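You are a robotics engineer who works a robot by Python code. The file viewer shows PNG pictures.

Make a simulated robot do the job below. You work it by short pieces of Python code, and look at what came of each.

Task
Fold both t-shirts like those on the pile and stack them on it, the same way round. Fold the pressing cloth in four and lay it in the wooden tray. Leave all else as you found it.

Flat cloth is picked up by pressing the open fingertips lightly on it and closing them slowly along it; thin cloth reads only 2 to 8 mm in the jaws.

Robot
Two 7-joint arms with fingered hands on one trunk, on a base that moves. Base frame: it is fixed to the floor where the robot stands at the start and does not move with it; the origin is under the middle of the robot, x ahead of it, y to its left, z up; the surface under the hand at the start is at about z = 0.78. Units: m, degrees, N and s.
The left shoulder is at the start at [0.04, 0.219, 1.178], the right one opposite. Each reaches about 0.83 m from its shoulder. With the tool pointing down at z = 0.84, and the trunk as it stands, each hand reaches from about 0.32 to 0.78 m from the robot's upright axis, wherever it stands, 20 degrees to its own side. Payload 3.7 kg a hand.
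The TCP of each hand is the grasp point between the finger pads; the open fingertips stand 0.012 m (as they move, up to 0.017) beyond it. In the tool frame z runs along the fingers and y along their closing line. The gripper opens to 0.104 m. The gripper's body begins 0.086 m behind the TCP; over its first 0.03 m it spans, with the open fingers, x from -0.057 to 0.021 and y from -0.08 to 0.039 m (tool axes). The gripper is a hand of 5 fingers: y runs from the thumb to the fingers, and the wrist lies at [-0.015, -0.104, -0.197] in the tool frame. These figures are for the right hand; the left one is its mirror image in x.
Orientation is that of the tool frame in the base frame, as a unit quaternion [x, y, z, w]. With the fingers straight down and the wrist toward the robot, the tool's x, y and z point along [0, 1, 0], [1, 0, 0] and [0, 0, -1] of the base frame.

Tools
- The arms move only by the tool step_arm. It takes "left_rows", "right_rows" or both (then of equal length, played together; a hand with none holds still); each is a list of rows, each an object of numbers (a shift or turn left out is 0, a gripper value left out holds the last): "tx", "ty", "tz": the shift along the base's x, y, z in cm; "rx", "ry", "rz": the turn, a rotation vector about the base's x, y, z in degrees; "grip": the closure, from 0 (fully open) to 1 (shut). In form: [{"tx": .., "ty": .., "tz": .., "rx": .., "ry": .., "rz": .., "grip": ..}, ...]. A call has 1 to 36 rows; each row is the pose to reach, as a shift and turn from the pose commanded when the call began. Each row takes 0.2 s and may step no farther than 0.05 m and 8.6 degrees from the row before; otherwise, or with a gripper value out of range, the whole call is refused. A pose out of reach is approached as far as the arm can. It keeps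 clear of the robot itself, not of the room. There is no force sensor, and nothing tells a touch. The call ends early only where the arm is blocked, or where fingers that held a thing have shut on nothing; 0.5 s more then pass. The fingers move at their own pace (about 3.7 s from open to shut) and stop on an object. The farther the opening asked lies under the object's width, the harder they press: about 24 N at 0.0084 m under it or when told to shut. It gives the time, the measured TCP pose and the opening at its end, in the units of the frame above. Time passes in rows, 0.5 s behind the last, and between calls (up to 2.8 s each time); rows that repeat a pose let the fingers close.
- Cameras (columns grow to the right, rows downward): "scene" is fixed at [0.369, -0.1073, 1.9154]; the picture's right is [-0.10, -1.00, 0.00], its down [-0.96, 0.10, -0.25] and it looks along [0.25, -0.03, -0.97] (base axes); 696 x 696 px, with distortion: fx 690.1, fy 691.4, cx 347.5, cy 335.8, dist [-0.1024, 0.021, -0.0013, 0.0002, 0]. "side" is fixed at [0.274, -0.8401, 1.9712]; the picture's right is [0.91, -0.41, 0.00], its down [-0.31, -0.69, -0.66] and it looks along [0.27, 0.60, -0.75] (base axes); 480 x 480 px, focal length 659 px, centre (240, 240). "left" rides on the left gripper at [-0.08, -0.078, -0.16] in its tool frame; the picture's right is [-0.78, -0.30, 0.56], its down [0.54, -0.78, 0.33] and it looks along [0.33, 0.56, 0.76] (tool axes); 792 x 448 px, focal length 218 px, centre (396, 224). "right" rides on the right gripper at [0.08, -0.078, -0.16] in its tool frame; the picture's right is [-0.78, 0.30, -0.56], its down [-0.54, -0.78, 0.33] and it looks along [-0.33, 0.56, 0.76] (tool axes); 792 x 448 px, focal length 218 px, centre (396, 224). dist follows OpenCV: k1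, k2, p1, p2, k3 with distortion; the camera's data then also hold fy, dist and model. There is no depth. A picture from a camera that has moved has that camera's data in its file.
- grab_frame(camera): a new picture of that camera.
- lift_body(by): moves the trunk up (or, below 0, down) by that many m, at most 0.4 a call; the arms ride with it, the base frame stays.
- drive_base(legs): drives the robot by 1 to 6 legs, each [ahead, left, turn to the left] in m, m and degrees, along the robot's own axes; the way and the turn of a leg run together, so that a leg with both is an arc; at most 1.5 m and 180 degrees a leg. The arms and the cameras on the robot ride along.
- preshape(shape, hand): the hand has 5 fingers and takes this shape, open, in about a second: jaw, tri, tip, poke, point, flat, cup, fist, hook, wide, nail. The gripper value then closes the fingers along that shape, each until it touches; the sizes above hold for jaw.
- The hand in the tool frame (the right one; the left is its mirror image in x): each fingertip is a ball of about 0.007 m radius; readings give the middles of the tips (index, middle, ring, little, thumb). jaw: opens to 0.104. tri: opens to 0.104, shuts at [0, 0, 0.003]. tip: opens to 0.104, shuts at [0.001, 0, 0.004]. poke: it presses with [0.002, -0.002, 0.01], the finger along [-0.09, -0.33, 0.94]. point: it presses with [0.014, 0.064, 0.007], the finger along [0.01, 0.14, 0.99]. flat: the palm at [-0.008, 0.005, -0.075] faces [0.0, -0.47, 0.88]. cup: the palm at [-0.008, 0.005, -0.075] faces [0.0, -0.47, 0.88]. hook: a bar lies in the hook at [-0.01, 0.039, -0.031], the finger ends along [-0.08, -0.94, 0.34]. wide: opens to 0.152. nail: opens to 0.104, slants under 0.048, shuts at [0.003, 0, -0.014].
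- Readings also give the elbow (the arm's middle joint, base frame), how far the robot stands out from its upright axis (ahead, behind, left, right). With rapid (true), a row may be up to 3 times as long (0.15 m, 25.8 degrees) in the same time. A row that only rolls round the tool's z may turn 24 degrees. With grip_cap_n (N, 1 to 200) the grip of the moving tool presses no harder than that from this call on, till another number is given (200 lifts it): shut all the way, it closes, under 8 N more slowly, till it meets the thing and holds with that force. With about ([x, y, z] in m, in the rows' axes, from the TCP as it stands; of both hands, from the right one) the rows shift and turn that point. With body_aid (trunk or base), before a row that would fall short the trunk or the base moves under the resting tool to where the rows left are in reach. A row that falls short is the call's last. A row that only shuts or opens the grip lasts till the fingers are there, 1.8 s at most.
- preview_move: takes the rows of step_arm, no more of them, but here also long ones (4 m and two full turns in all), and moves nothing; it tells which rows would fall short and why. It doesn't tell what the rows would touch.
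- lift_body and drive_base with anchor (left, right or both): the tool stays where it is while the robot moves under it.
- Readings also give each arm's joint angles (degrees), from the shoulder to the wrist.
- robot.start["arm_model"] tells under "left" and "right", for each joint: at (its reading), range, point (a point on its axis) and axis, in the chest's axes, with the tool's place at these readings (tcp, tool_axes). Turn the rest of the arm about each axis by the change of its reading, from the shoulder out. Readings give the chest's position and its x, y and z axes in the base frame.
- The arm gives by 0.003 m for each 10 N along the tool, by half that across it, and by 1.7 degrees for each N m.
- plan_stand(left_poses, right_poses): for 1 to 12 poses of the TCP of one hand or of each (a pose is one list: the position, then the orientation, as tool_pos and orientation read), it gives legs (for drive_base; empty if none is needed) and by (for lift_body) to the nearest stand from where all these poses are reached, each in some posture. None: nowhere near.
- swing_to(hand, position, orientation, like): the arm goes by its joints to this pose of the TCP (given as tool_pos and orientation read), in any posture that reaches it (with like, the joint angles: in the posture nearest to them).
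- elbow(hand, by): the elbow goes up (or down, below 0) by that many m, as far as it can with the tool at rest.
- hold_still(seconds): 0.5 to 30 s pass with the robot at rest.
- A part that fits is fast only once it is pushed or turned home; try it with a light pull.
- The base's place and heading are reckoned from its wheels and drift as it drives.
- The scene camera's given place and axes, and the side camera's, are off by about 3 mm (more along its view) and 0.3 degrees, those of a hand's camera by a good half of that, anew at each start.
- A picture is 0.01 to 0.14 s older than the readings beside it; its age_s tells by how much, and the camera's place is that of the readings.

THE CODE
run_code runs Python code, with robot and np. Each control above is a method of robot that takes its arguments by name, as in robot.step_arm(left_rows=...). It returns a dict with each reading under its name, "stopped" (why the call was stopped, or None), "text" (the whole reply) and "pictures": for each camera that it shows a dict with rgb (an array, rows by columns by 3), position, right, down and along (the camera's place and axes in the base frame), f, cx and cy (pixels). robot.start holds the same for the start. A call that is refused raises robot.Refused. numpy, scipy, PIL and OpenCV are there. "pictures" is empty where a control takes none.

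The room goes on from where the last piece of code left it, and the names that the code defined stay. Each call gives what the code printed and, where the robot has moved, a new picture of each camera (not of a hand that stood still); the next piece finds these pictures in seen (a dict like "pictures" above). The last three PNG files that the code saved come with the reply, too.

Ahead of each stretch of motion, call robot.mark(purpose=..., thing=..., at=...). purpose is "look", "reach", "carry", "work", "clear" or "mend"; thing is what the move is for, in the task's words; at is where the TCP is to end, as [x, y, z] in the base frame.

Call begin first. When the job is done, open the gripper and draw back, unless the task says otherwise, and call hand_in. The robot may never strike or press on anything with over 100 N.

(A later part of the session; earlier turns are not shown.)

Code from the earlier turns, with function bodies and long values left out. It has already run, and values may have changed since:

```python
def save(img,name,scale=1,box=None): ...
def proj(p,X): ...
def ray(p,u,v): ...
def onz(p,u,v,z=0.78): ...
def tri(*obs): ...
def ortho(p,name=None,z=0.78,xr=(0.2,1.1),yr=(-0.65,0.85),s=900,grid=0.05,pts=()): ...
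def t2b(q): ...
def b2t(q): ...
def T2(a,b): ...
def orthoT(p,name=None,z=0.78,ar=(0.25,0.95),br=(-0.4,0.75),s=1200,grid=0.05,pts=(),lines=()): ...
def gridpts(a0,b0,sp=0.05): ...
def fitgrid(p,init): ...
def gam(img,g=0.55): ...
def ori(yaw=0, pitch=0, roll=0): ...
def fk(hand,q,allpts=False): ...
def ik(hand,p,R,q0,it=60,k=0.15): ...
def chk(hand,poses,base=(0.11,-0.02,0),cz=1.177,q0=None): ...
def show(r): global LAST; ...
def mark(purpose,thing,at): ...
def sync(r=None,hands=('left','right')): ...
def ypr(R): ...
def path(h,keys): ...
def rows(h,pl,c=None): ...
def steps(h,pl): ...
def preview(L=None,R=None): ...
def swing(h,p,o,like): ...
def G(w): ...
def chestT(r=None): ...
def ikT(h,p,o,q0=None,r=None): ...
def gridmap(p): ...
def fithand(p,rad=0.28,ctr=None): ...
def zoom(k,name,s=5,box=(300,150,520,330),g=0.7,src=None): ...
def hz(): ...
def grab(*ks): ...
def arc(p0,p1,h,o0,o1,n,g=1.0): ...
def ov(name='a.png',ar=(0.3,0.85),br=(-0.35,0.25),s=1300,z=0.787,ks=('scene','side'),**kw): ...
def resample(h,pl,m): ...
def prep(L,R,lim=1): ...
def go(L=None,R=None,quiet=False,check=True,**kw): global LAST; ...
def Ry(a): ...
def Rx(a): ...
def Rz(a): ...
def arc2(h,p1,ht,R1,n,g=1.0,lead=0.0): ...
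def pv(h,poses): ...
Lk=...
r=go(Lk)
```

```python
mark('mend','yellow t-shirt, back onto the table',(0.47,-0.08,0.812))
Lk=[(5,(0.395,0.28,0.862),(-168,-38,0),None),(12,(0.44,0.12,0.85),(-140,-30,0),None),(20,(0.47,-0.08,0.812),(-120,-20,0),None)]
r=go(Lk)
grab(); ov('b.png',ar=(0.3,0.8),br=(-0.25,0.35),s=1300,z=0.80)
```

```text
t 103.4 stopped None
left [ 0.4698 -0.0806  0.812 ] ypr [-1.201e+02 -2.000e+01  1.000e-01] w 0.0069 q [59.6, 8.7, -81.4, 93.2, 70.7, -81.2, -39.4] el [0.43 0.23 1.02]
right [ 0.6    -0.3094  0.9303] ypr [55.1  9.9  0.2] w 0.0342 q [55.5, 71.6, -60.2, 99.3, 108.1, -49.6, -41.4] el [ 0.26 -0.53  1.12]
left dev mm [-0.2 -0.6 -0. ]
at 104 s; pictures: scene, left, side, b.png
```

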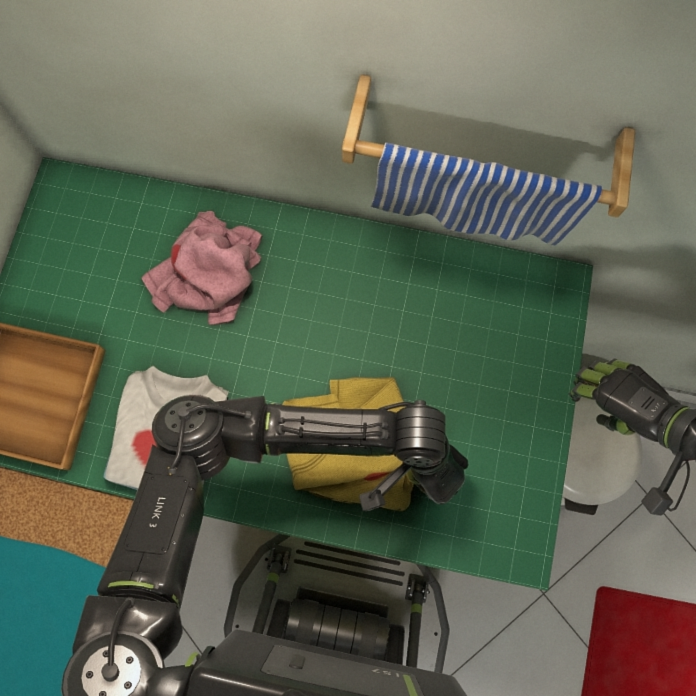

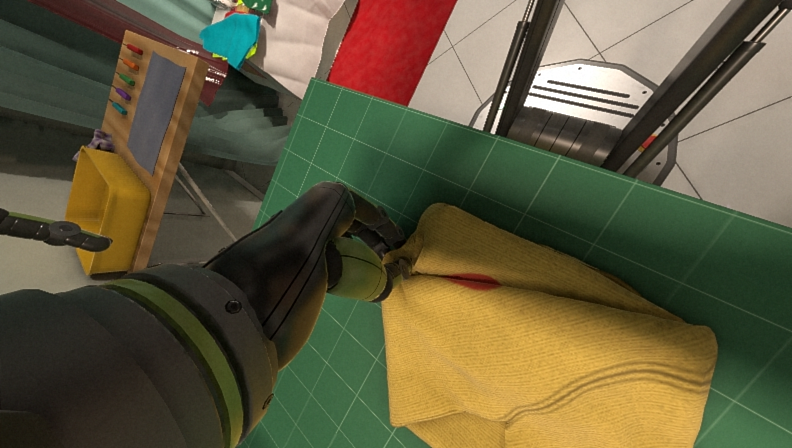

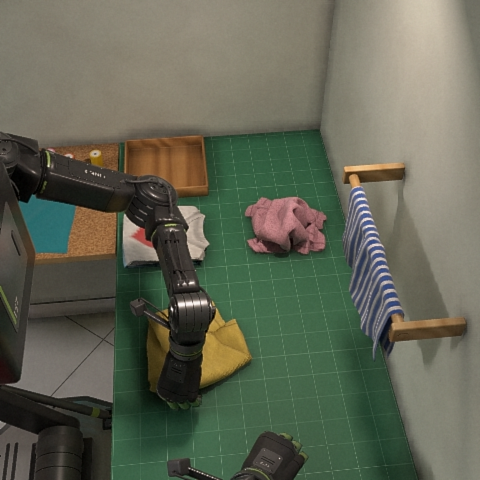

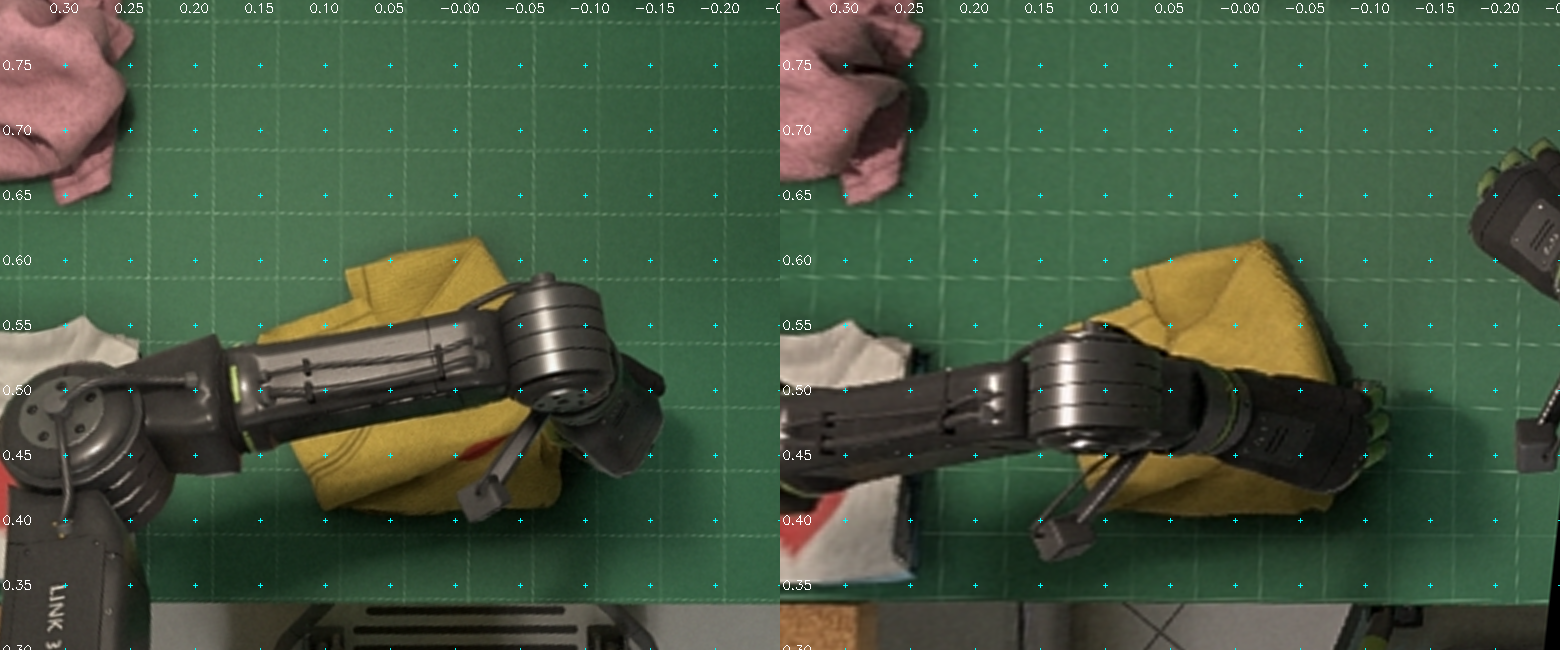

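```python
mark('mend','yellow t-shirt, shoulders',(0.43,0.19,0.91))
Lk=[(4,(0.467,-0.088,0.814),None,G(0.03)),(8,(0.465,-0.09,0.87),(-112,-12,0),None),(18,(0.44,0.19,0.91),(-75,0,0),G(0.045))]
Rk=[(8,(0.60,-0.31,0.93),None,None),(18,(0.58,-0.16,0.92),(70,5,0),G(0.045))]
r=go(Lk,Rk)
grab(); ov('b.png',ar=(0.33,0.7),br=(-0.15,0.25),s=1900,z=0.80,ks=('scene','side')); zoom('left','a.png',4,(300,60,640,330))
```

```text
t 108.3 stopped None
left [0.4403 0.1897 0.9099] ypr [-75.3  -0.1  -0. ] w 0.0441 q [38.2, 77.0, -49.3, 130.6, 93.5, -56.0, -31.0] el [0.22 0.51 1.12]
right [ 0.5796 -0.1596  0.9196] ypr [69.7  5.2  0.1] w 0.0437 q [61.7, 53.6, -66.3, 105.6, 92.1, -55.8, -26.9] el [ 0.34 -0.48  1.09]
left dev mm [ 0.3 -0.3 -0.1]
right dev mm [-0.4  0.4 -0.4]
at 108 s; pictures: scene, right, left, side, b.png, a.png
```

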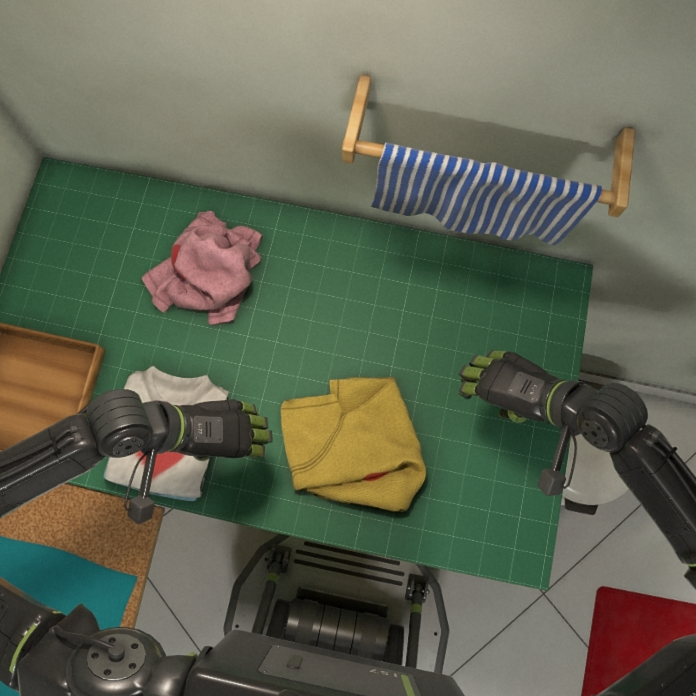

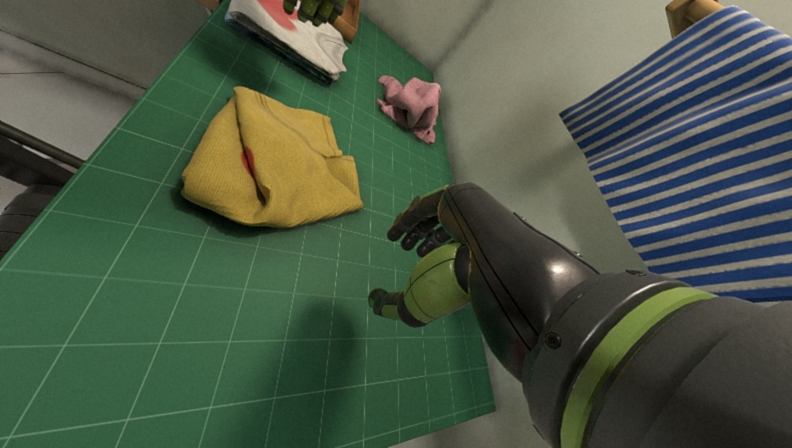

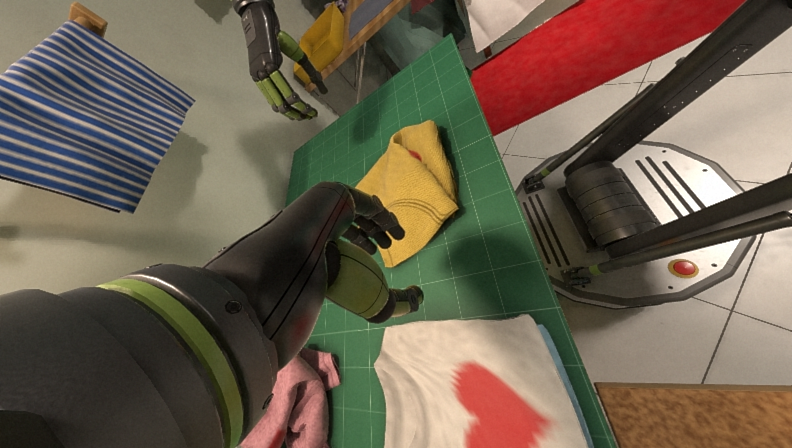

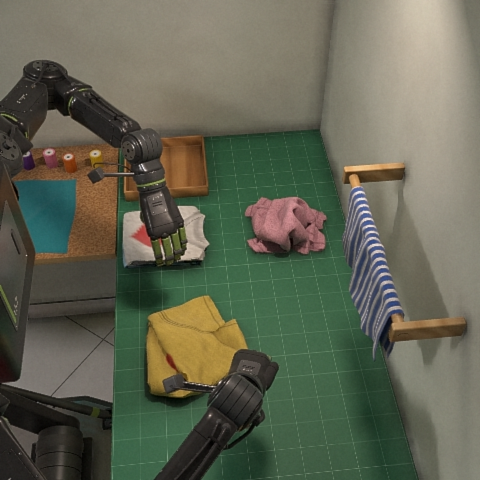

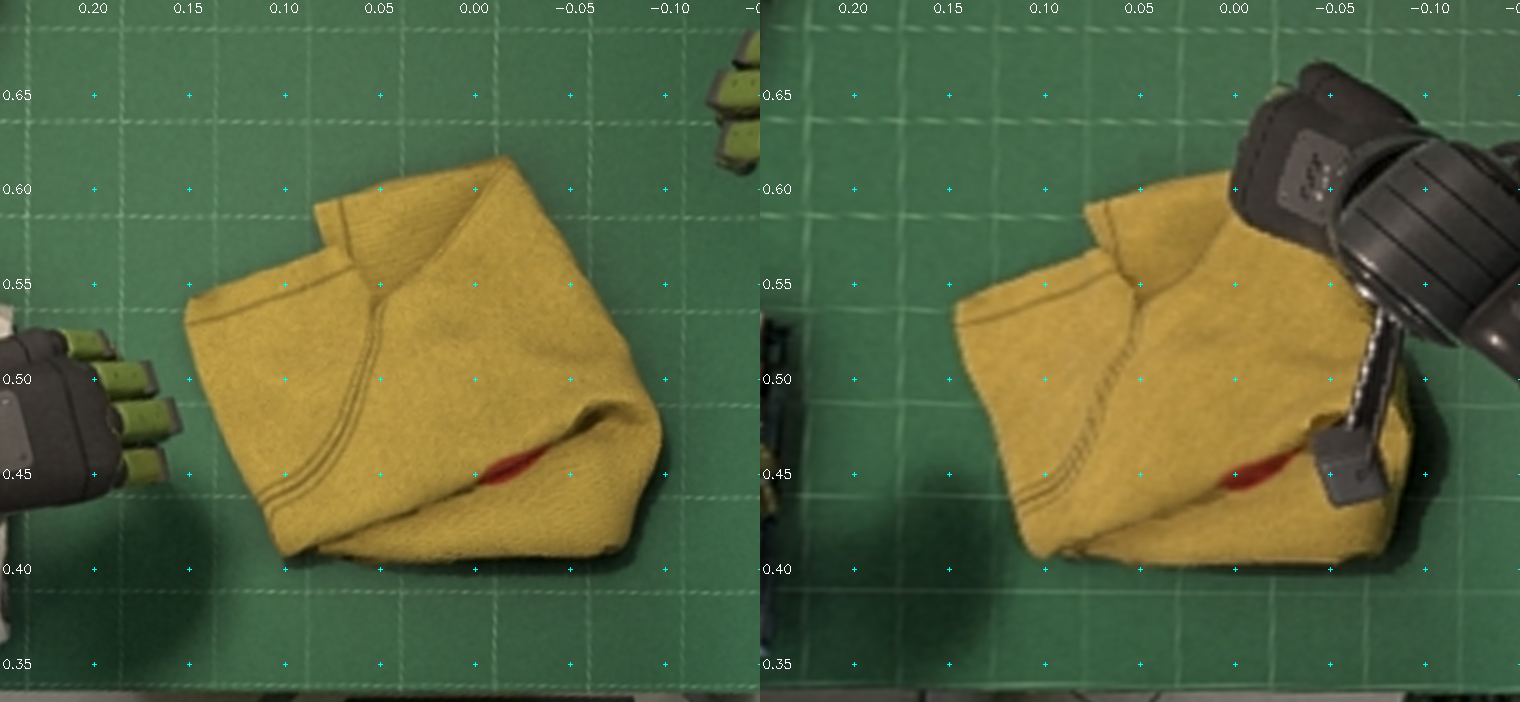

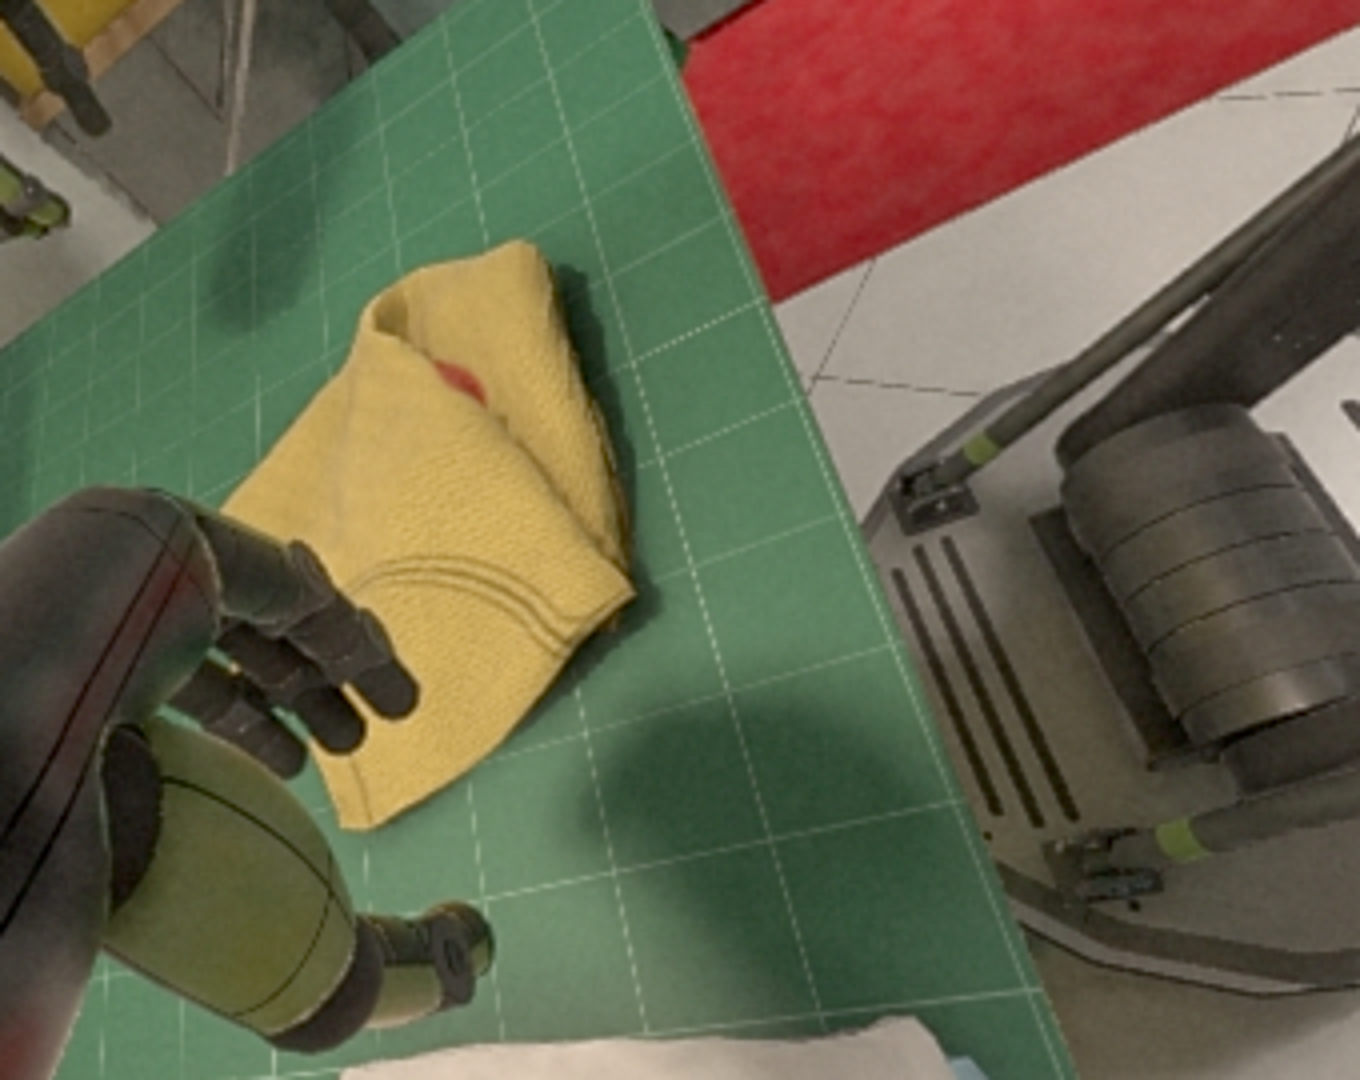

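```python
mark('mend','yellow t-shirt, sleeve top',(0.495,0.108,0.792))
Lk=[(8,(0.42,0.31,0.93),(-75,0,0),None),(21,None,None,G(0.045))]
Rk=[(7,(0.52,0.02,0.89),(92,3,0),G(0.04)),(12,(0.495,0.108,0.83),(105,1,0),None),(16,(0.495,0.108,0.80),None,None),(18,(0.495,0.108,0.7915),None,None),(19,None,None,G(0.04)),(28,None,None,1.0),(30,None,None,1.0)]
r=go(Lk,Rk,grip_cap_n=10)
grab(); hz(); print(r['right_fingertips'])
```

```text
t 115.9 stopped None
left [0.4203 0.3099 0.93  ] ypr [-75.3  -0.    0. ] w 0.0441 q [34.6, 100.2, -50.9, 122.3, 124.2, -51.9, -66.9] el [0.15 0.51 1.22]
right [0.4945 0.1091 0.7932] ypr [105.    1.   -0.2] w 0.0111 q [58.3, 8.4, -83.0, 81.7, 82.4, -56.2, -40.9] el [ 0.43 -0.27  1.01]
left dev mm [ 0.3 -0.1 -0. ]
right dev mm [-0.5  1.1  1.7]
[[0.0059, 0.0096, 0.0033], [-0.0101, 0.011, 0.0031], [-0.0269, 0.0075, 0.0004], [-0.0421, 0.0101, -0.0121], [0.0013, -0.0062, -0.0006]]
at 116 s; pictures: scene, right, left, side, h.png
```

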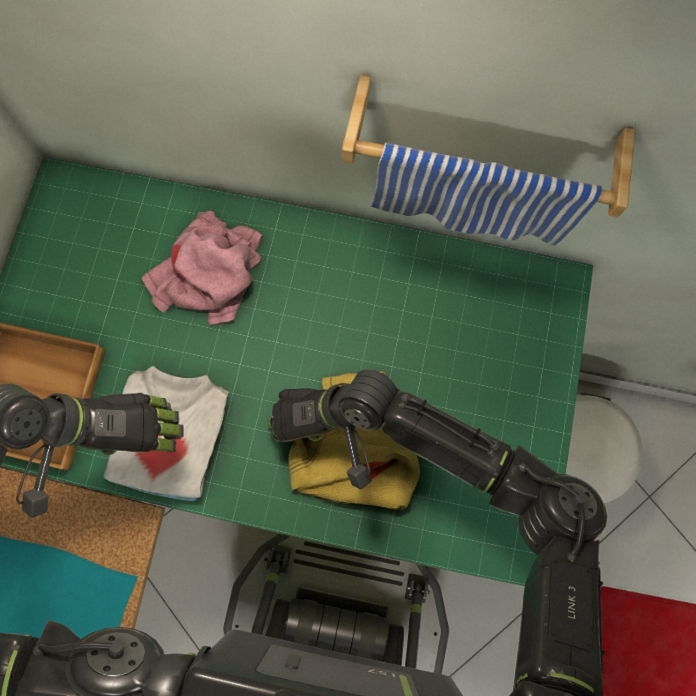

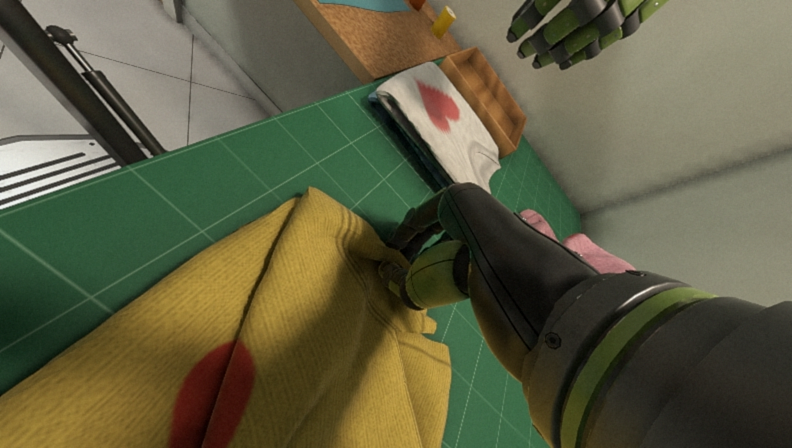

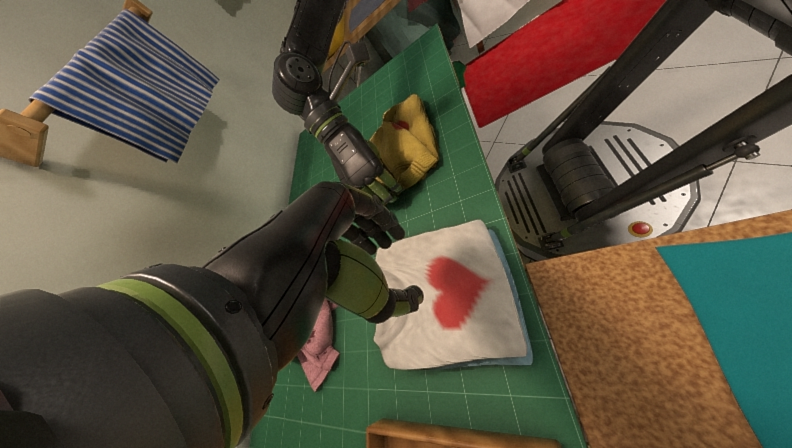

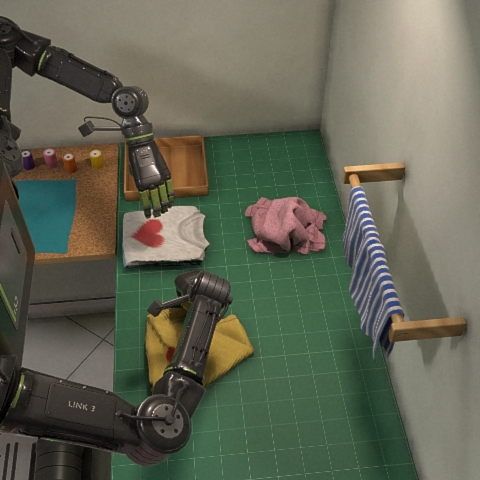

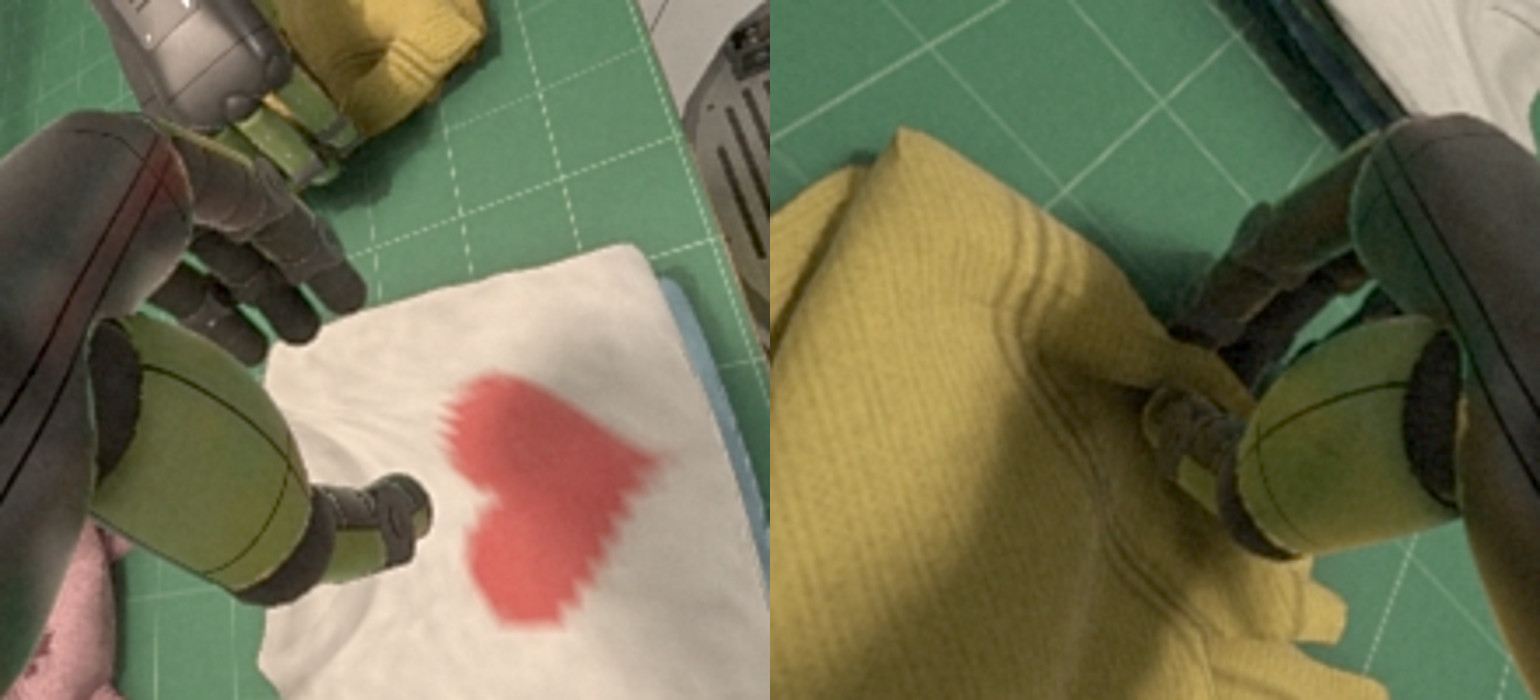

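```python
mark('mend','yellow t-shirt, open the pleat',(0.665,0.06,0.84))
Rk=[(5,(0.515,0.108,0.86),(102,0,0),None),(11,(0.60,0.085,0.875),(92,0,0),None),(16,(0.665,0.06,0.84),(82,0,0),None)]
r=go(None,Rk)
grab(); ov('b.png',ar=(0.33,0.75),br=(-0.15,0.25),s=1800,z=0.80,ks=('scene','side')); zoom('left','a.png',5,(300,60,540,260))
```

```text
t 119.6 stopped None
left [0.4204 0.31   0.9299] ypr [-75.3  -0.    0. ] w 0.0441 q [34.7, 100.4, -51.0, 122.5, 124.3, -51.8, -67.0] el [0.15 0.52 1.22]
right [0.6648 0.0611 0.8397] ypr [82.2 -0.1 -0. ] w 0.0109 q [67.2, 5.3, -74.5, 55.5, 87.9, -58.0, -42.2] el [ 0.45 -0.25  1.06]
right dev mm [-0.2  1.1 -0.3]
at 120 s; pictures: scene, right, side, b.png, a.png
```

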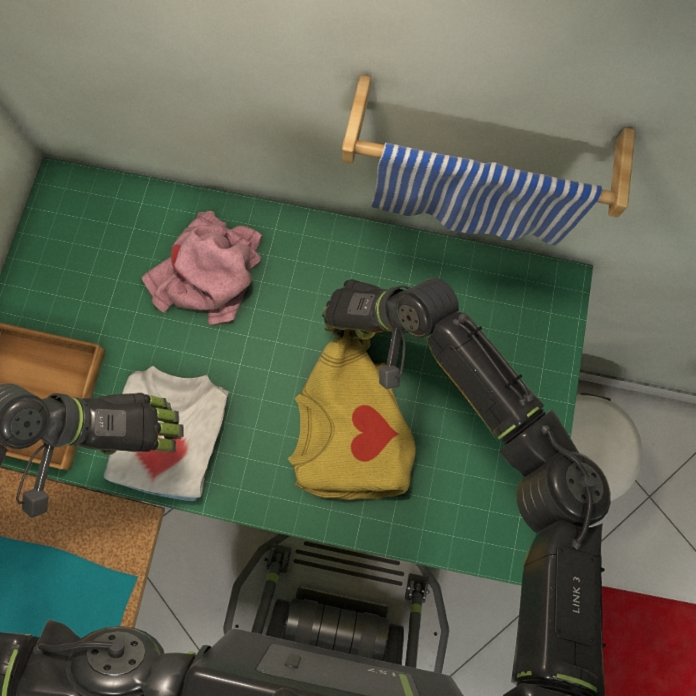

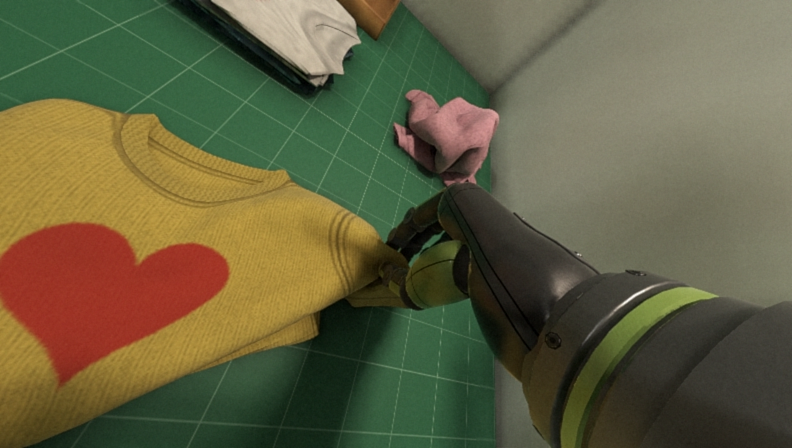

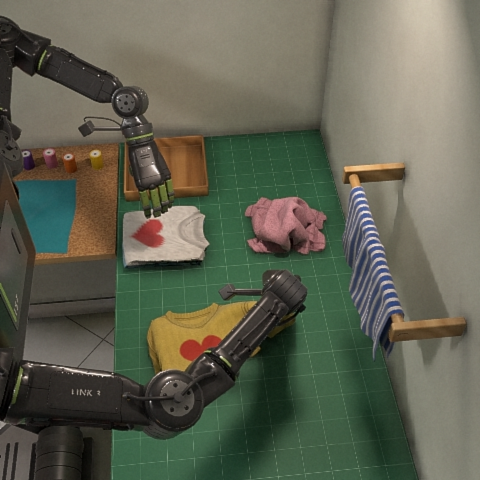

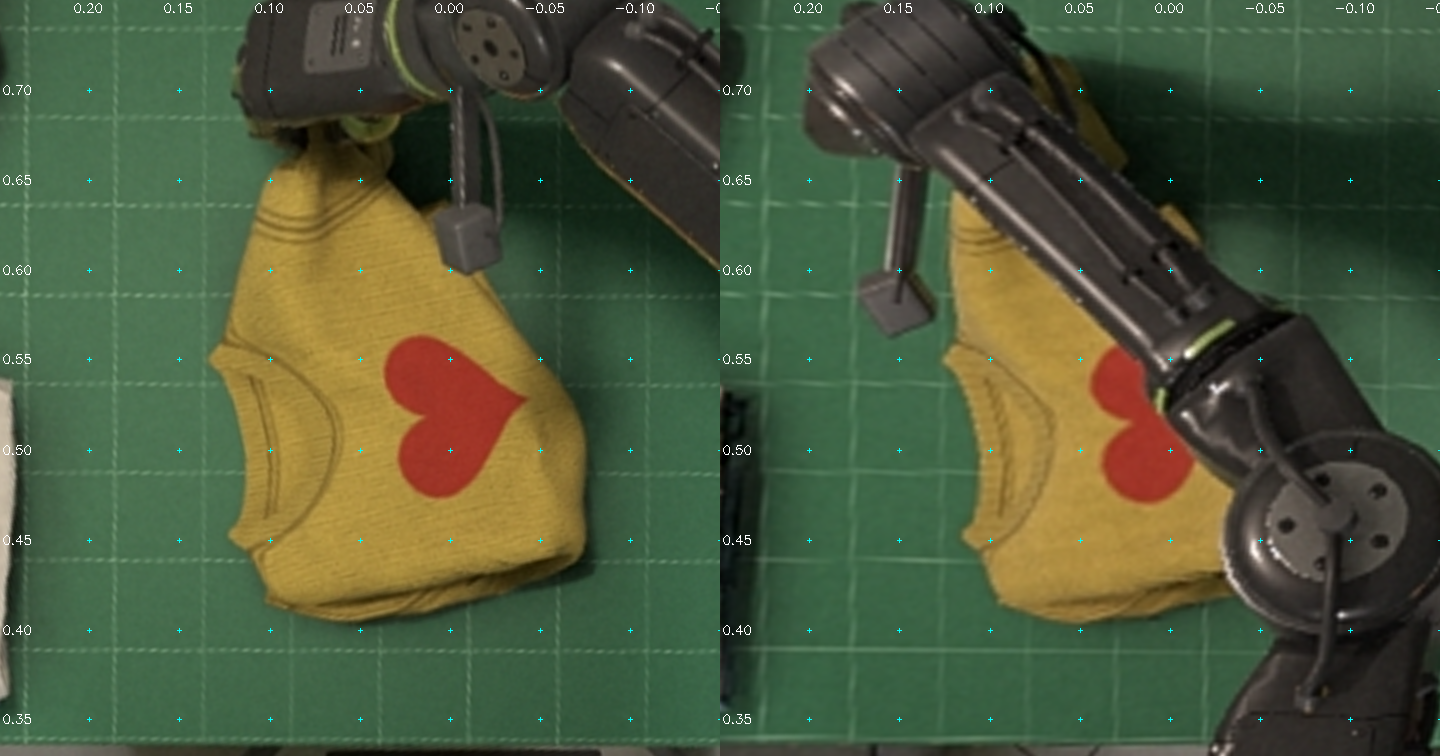

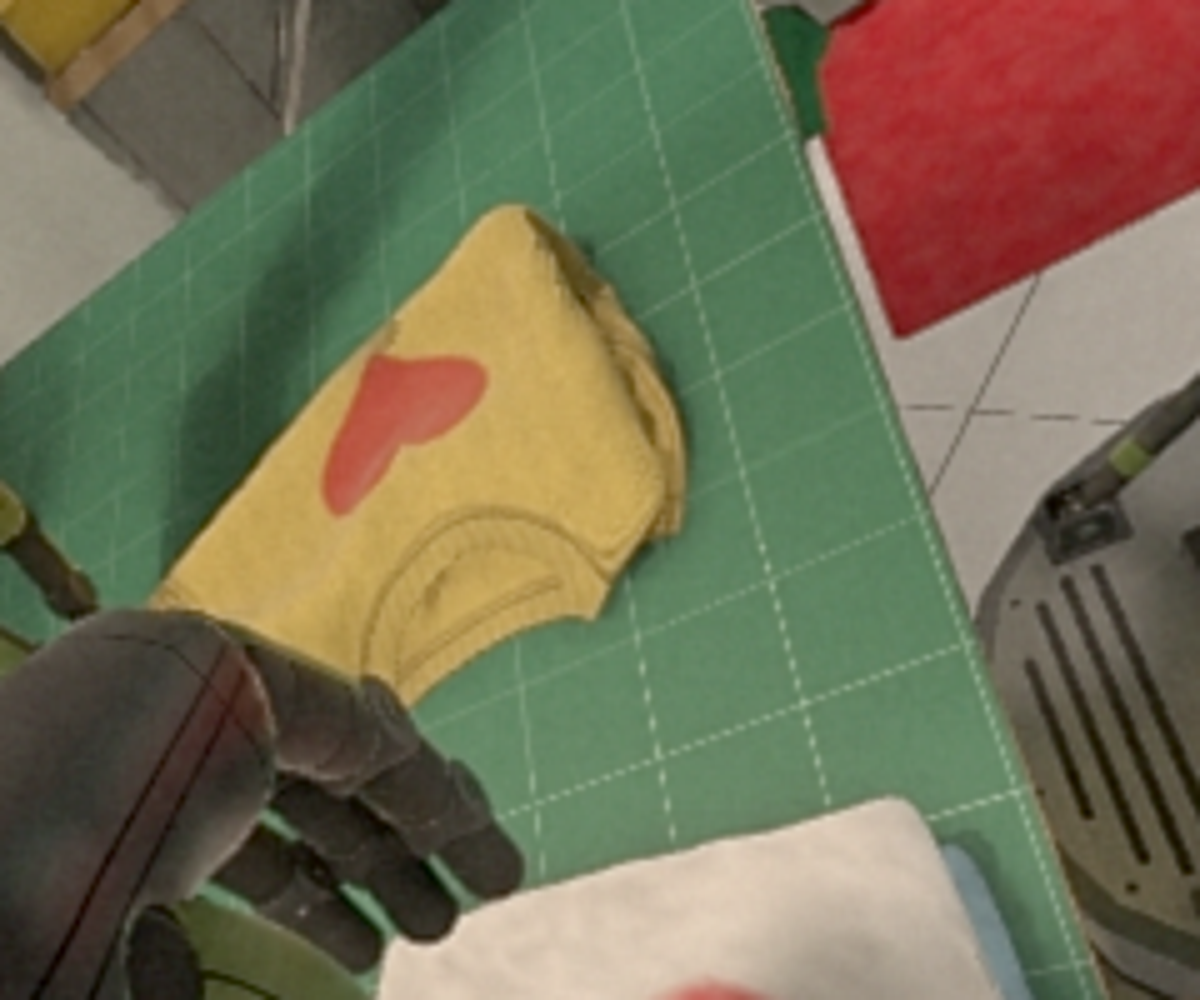

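```python
mark('mend','yellow t-shirt, collar point',(0.455,0.108,0.793))
Lk=[(6,(0.445,0.16,0.875),(-85,0,0),G(0.036)),(10,(0.455,0.108,0.825),(-88,3,0),None),(13,(0.455,0.108,0.801),None,None),(15,(0.455,0.108,0.7918),None,G(0.036))]
r=go(Lk)
grab('left','right'); hz()
```

```text
t 123.3 stopped None
left [0.4552 0.107  0.7955] ypr [-87.9   3.4  -0. ] w 0.0367 q [34.1, 54.4, -60.2, 115.4, 81.8, -54.0, -43.5] el [0.28 0.45 1.02]
right [0.6645 0.0608 0.8397] ypr [82.2 -0.1 -0.1] w 0.0109 q [67.2, 5.3, -74.6, 55.5, 87.8, -57.9, -42.2] el [ 0.45 -0.25  1.06]
left dev mm [ 0.2 -1.   3.7]
at 123 s; pictures: scene, left, side, h.png
```

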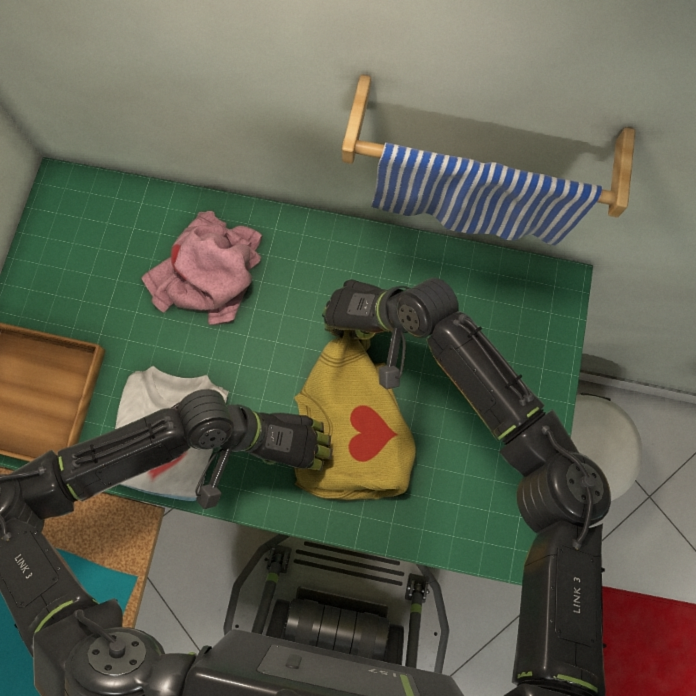

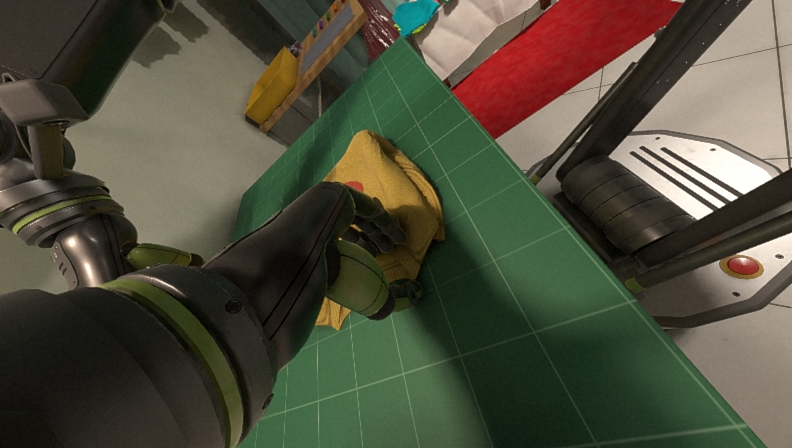

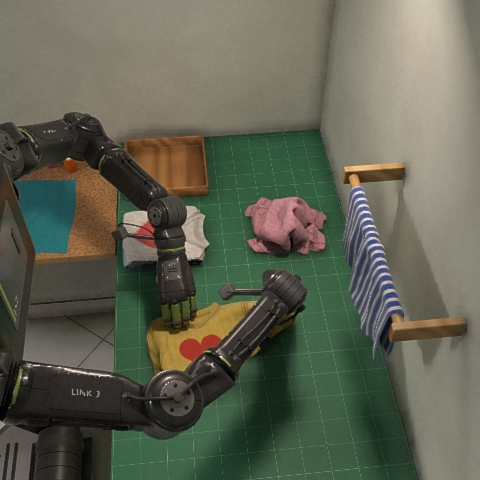

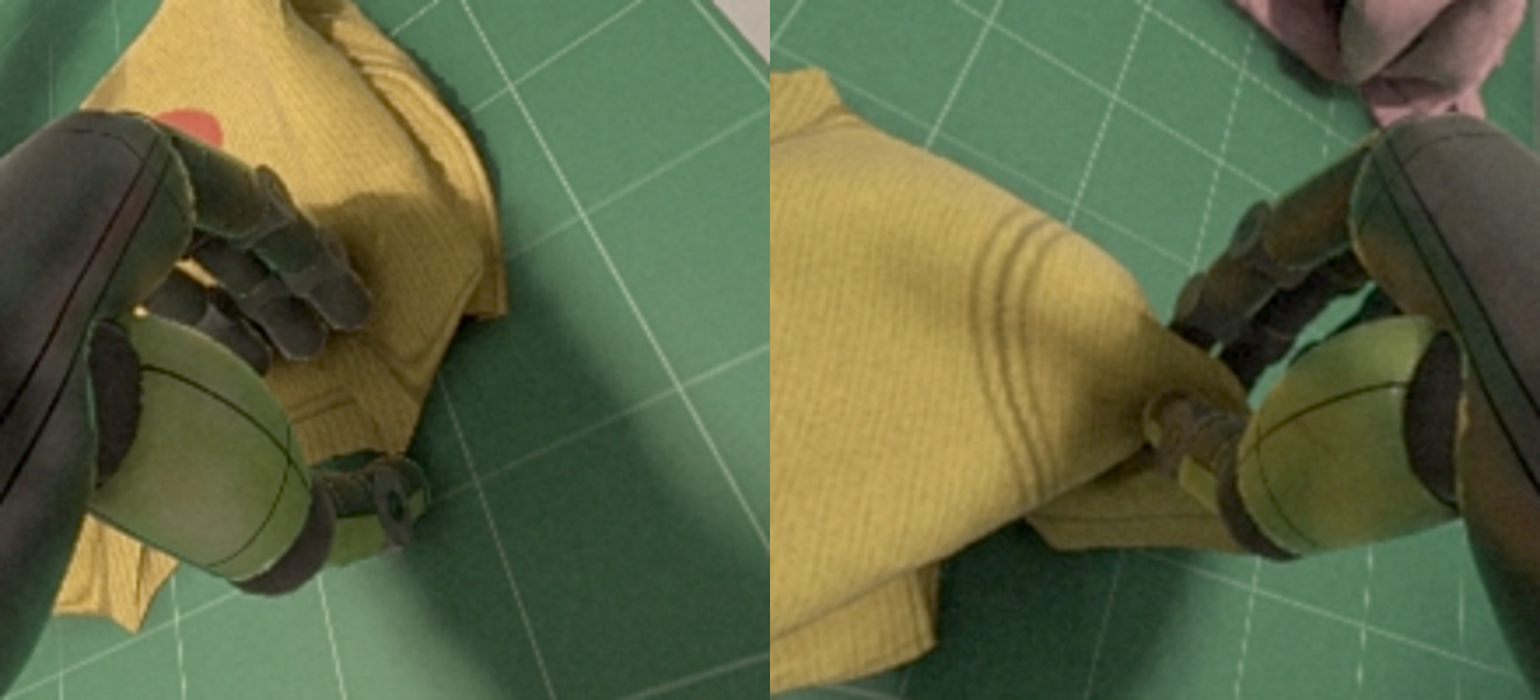

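```python
mark('mend','yellow t-shirt, collar point',(0.455,0.11,0.793))
r=go([(1,(0.455,0.108,0.7928),None,G(0.036)),(9,(0.455,0.111,0.7925),(-88,8,0),1.0),(11,None,None,1.0)],grip_cap_n=10,quiet=True); print(r['left_width'],r['left_fingertips'])
mark('mend','yellow t-shirt, lift by the shoulders',(0.47,0.10,0.93))
r=go([(5,(0.455,0.108,0.85),(-92,0,0),None),(11,(0.47,0.10,0.94),(-105,-8,0),None)],[(5,(0.66,0.045,0.86),(80,0,0),None),(11,(0.655,0.0,0.90),(66,0,0),None)])
grab(); hz()
```

```text
0.0104 [[-0.0051, 0.0102, 0.0032], [0.0109, 0.0111, 0.0029], [0.0278, 0.0078, 0.0004], [0.0433, 0.01, -0.0117], [-0.001, -0.005, 0.0001]]
STOPPED stopped in row 11 (left hand): the held thing left the tool; the commanded pose is now the measured one 0.0010275510335279949 t: 129.1
left_tool_pos: [0.478, -0.0486, 0.9397]
left_orientation: [0.958, -0.279, 0.019, -0.064]
left_width: 0.0
left_shape: jaw
left_fingertips: [[-0.0075, 0.0051, 0.0046], [0.0104, 0.0042, 0.0041], [0.0287, 0.0041, 0.0006], [0.0422, 0.0067, -0.0124], [0.0, -0.0033, 0.0023]]
left_joint angles: [58
t 129.1 stopped stopped in row 11 (left hand): the held thing left the tool; the commanded pose is now the measured one
left [0.4701 0.099  0.9397] ypr [-104.8   -7.7    0. ] w 0.0 q [58.6, 45.8, -57.3, 119.0, 93.3, -84.7, -37.9] el [0.36 0.42 1.07]
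right [6.547e-01 7.000e-04 8.994e-01] ypr [66.4 -0.   0.1] w 0.009 q [71.1, 21.0, -75.8, 80.3, 78.6, -57.4, -12.1] el [ 0.45 -0.33  1.09]
Traceback (most recent call last):
  File "code49", line 5, in <module>
    r=go([(5,(0.455,0.108,0.85),(-92,0,0),None),(11,(0.47,0.10,0.94),(-105,-8,0),None)],[(5,(0.66,0.045,0.86),(80,0,0),None),(11,(0.655,0.0,0.90),(66,0,0),None)])
  File "code27", line 17, in go
    print('STOPPED',r['stopped'],dv,r['text'][:300]); show(r); sync(r,list(pls)); raise RuntimeError('stopped')
                                                                                  ^^^^^^^^^^^^^^^^^^^^^^^^^^^^^
RuntimeError: stopped
at 129 s; pictures: scene, right, left, side
```

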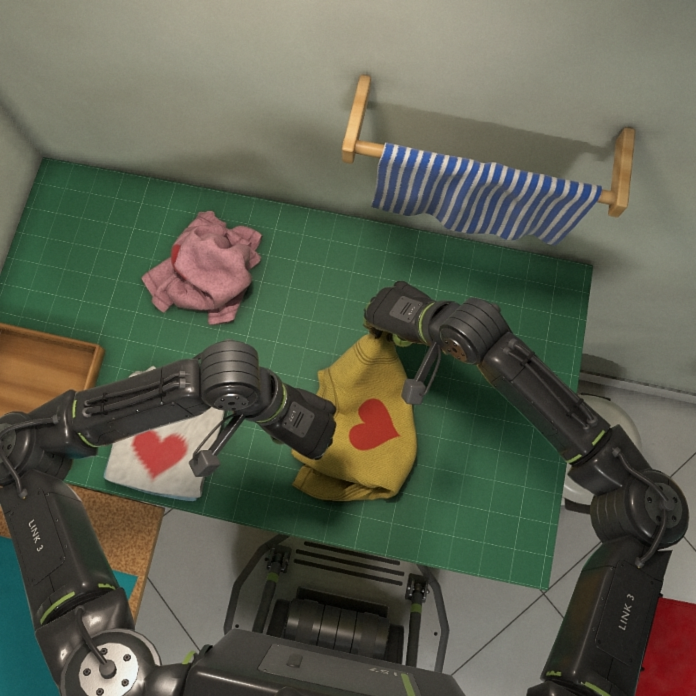

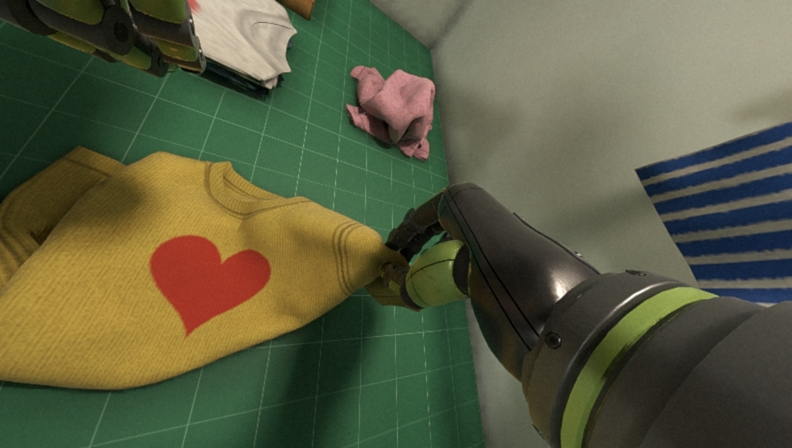

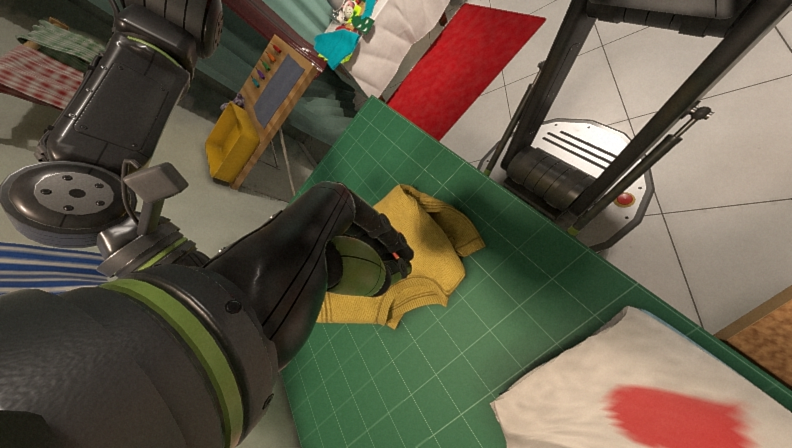

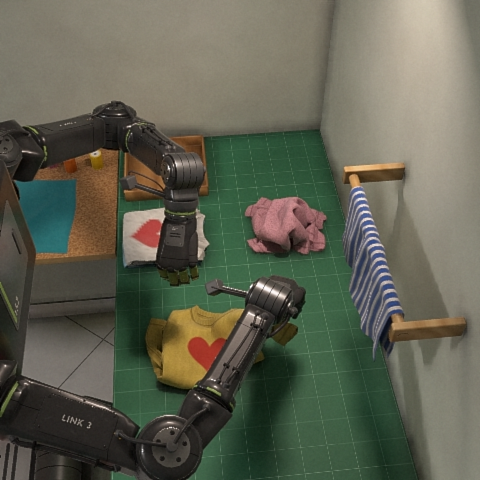

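```python
ov('b.png',ar=(0.35,0.7),br=(-0.15,0.2),s=1500,z=0.80,ks=('right','side','left')); zoom('left','a.png',6,(340,170,520,350)); zoom('side','c.png',8,(135,290,265,400))
```

```text
at 129 s; pictures: b.png, a.png, c.png
```

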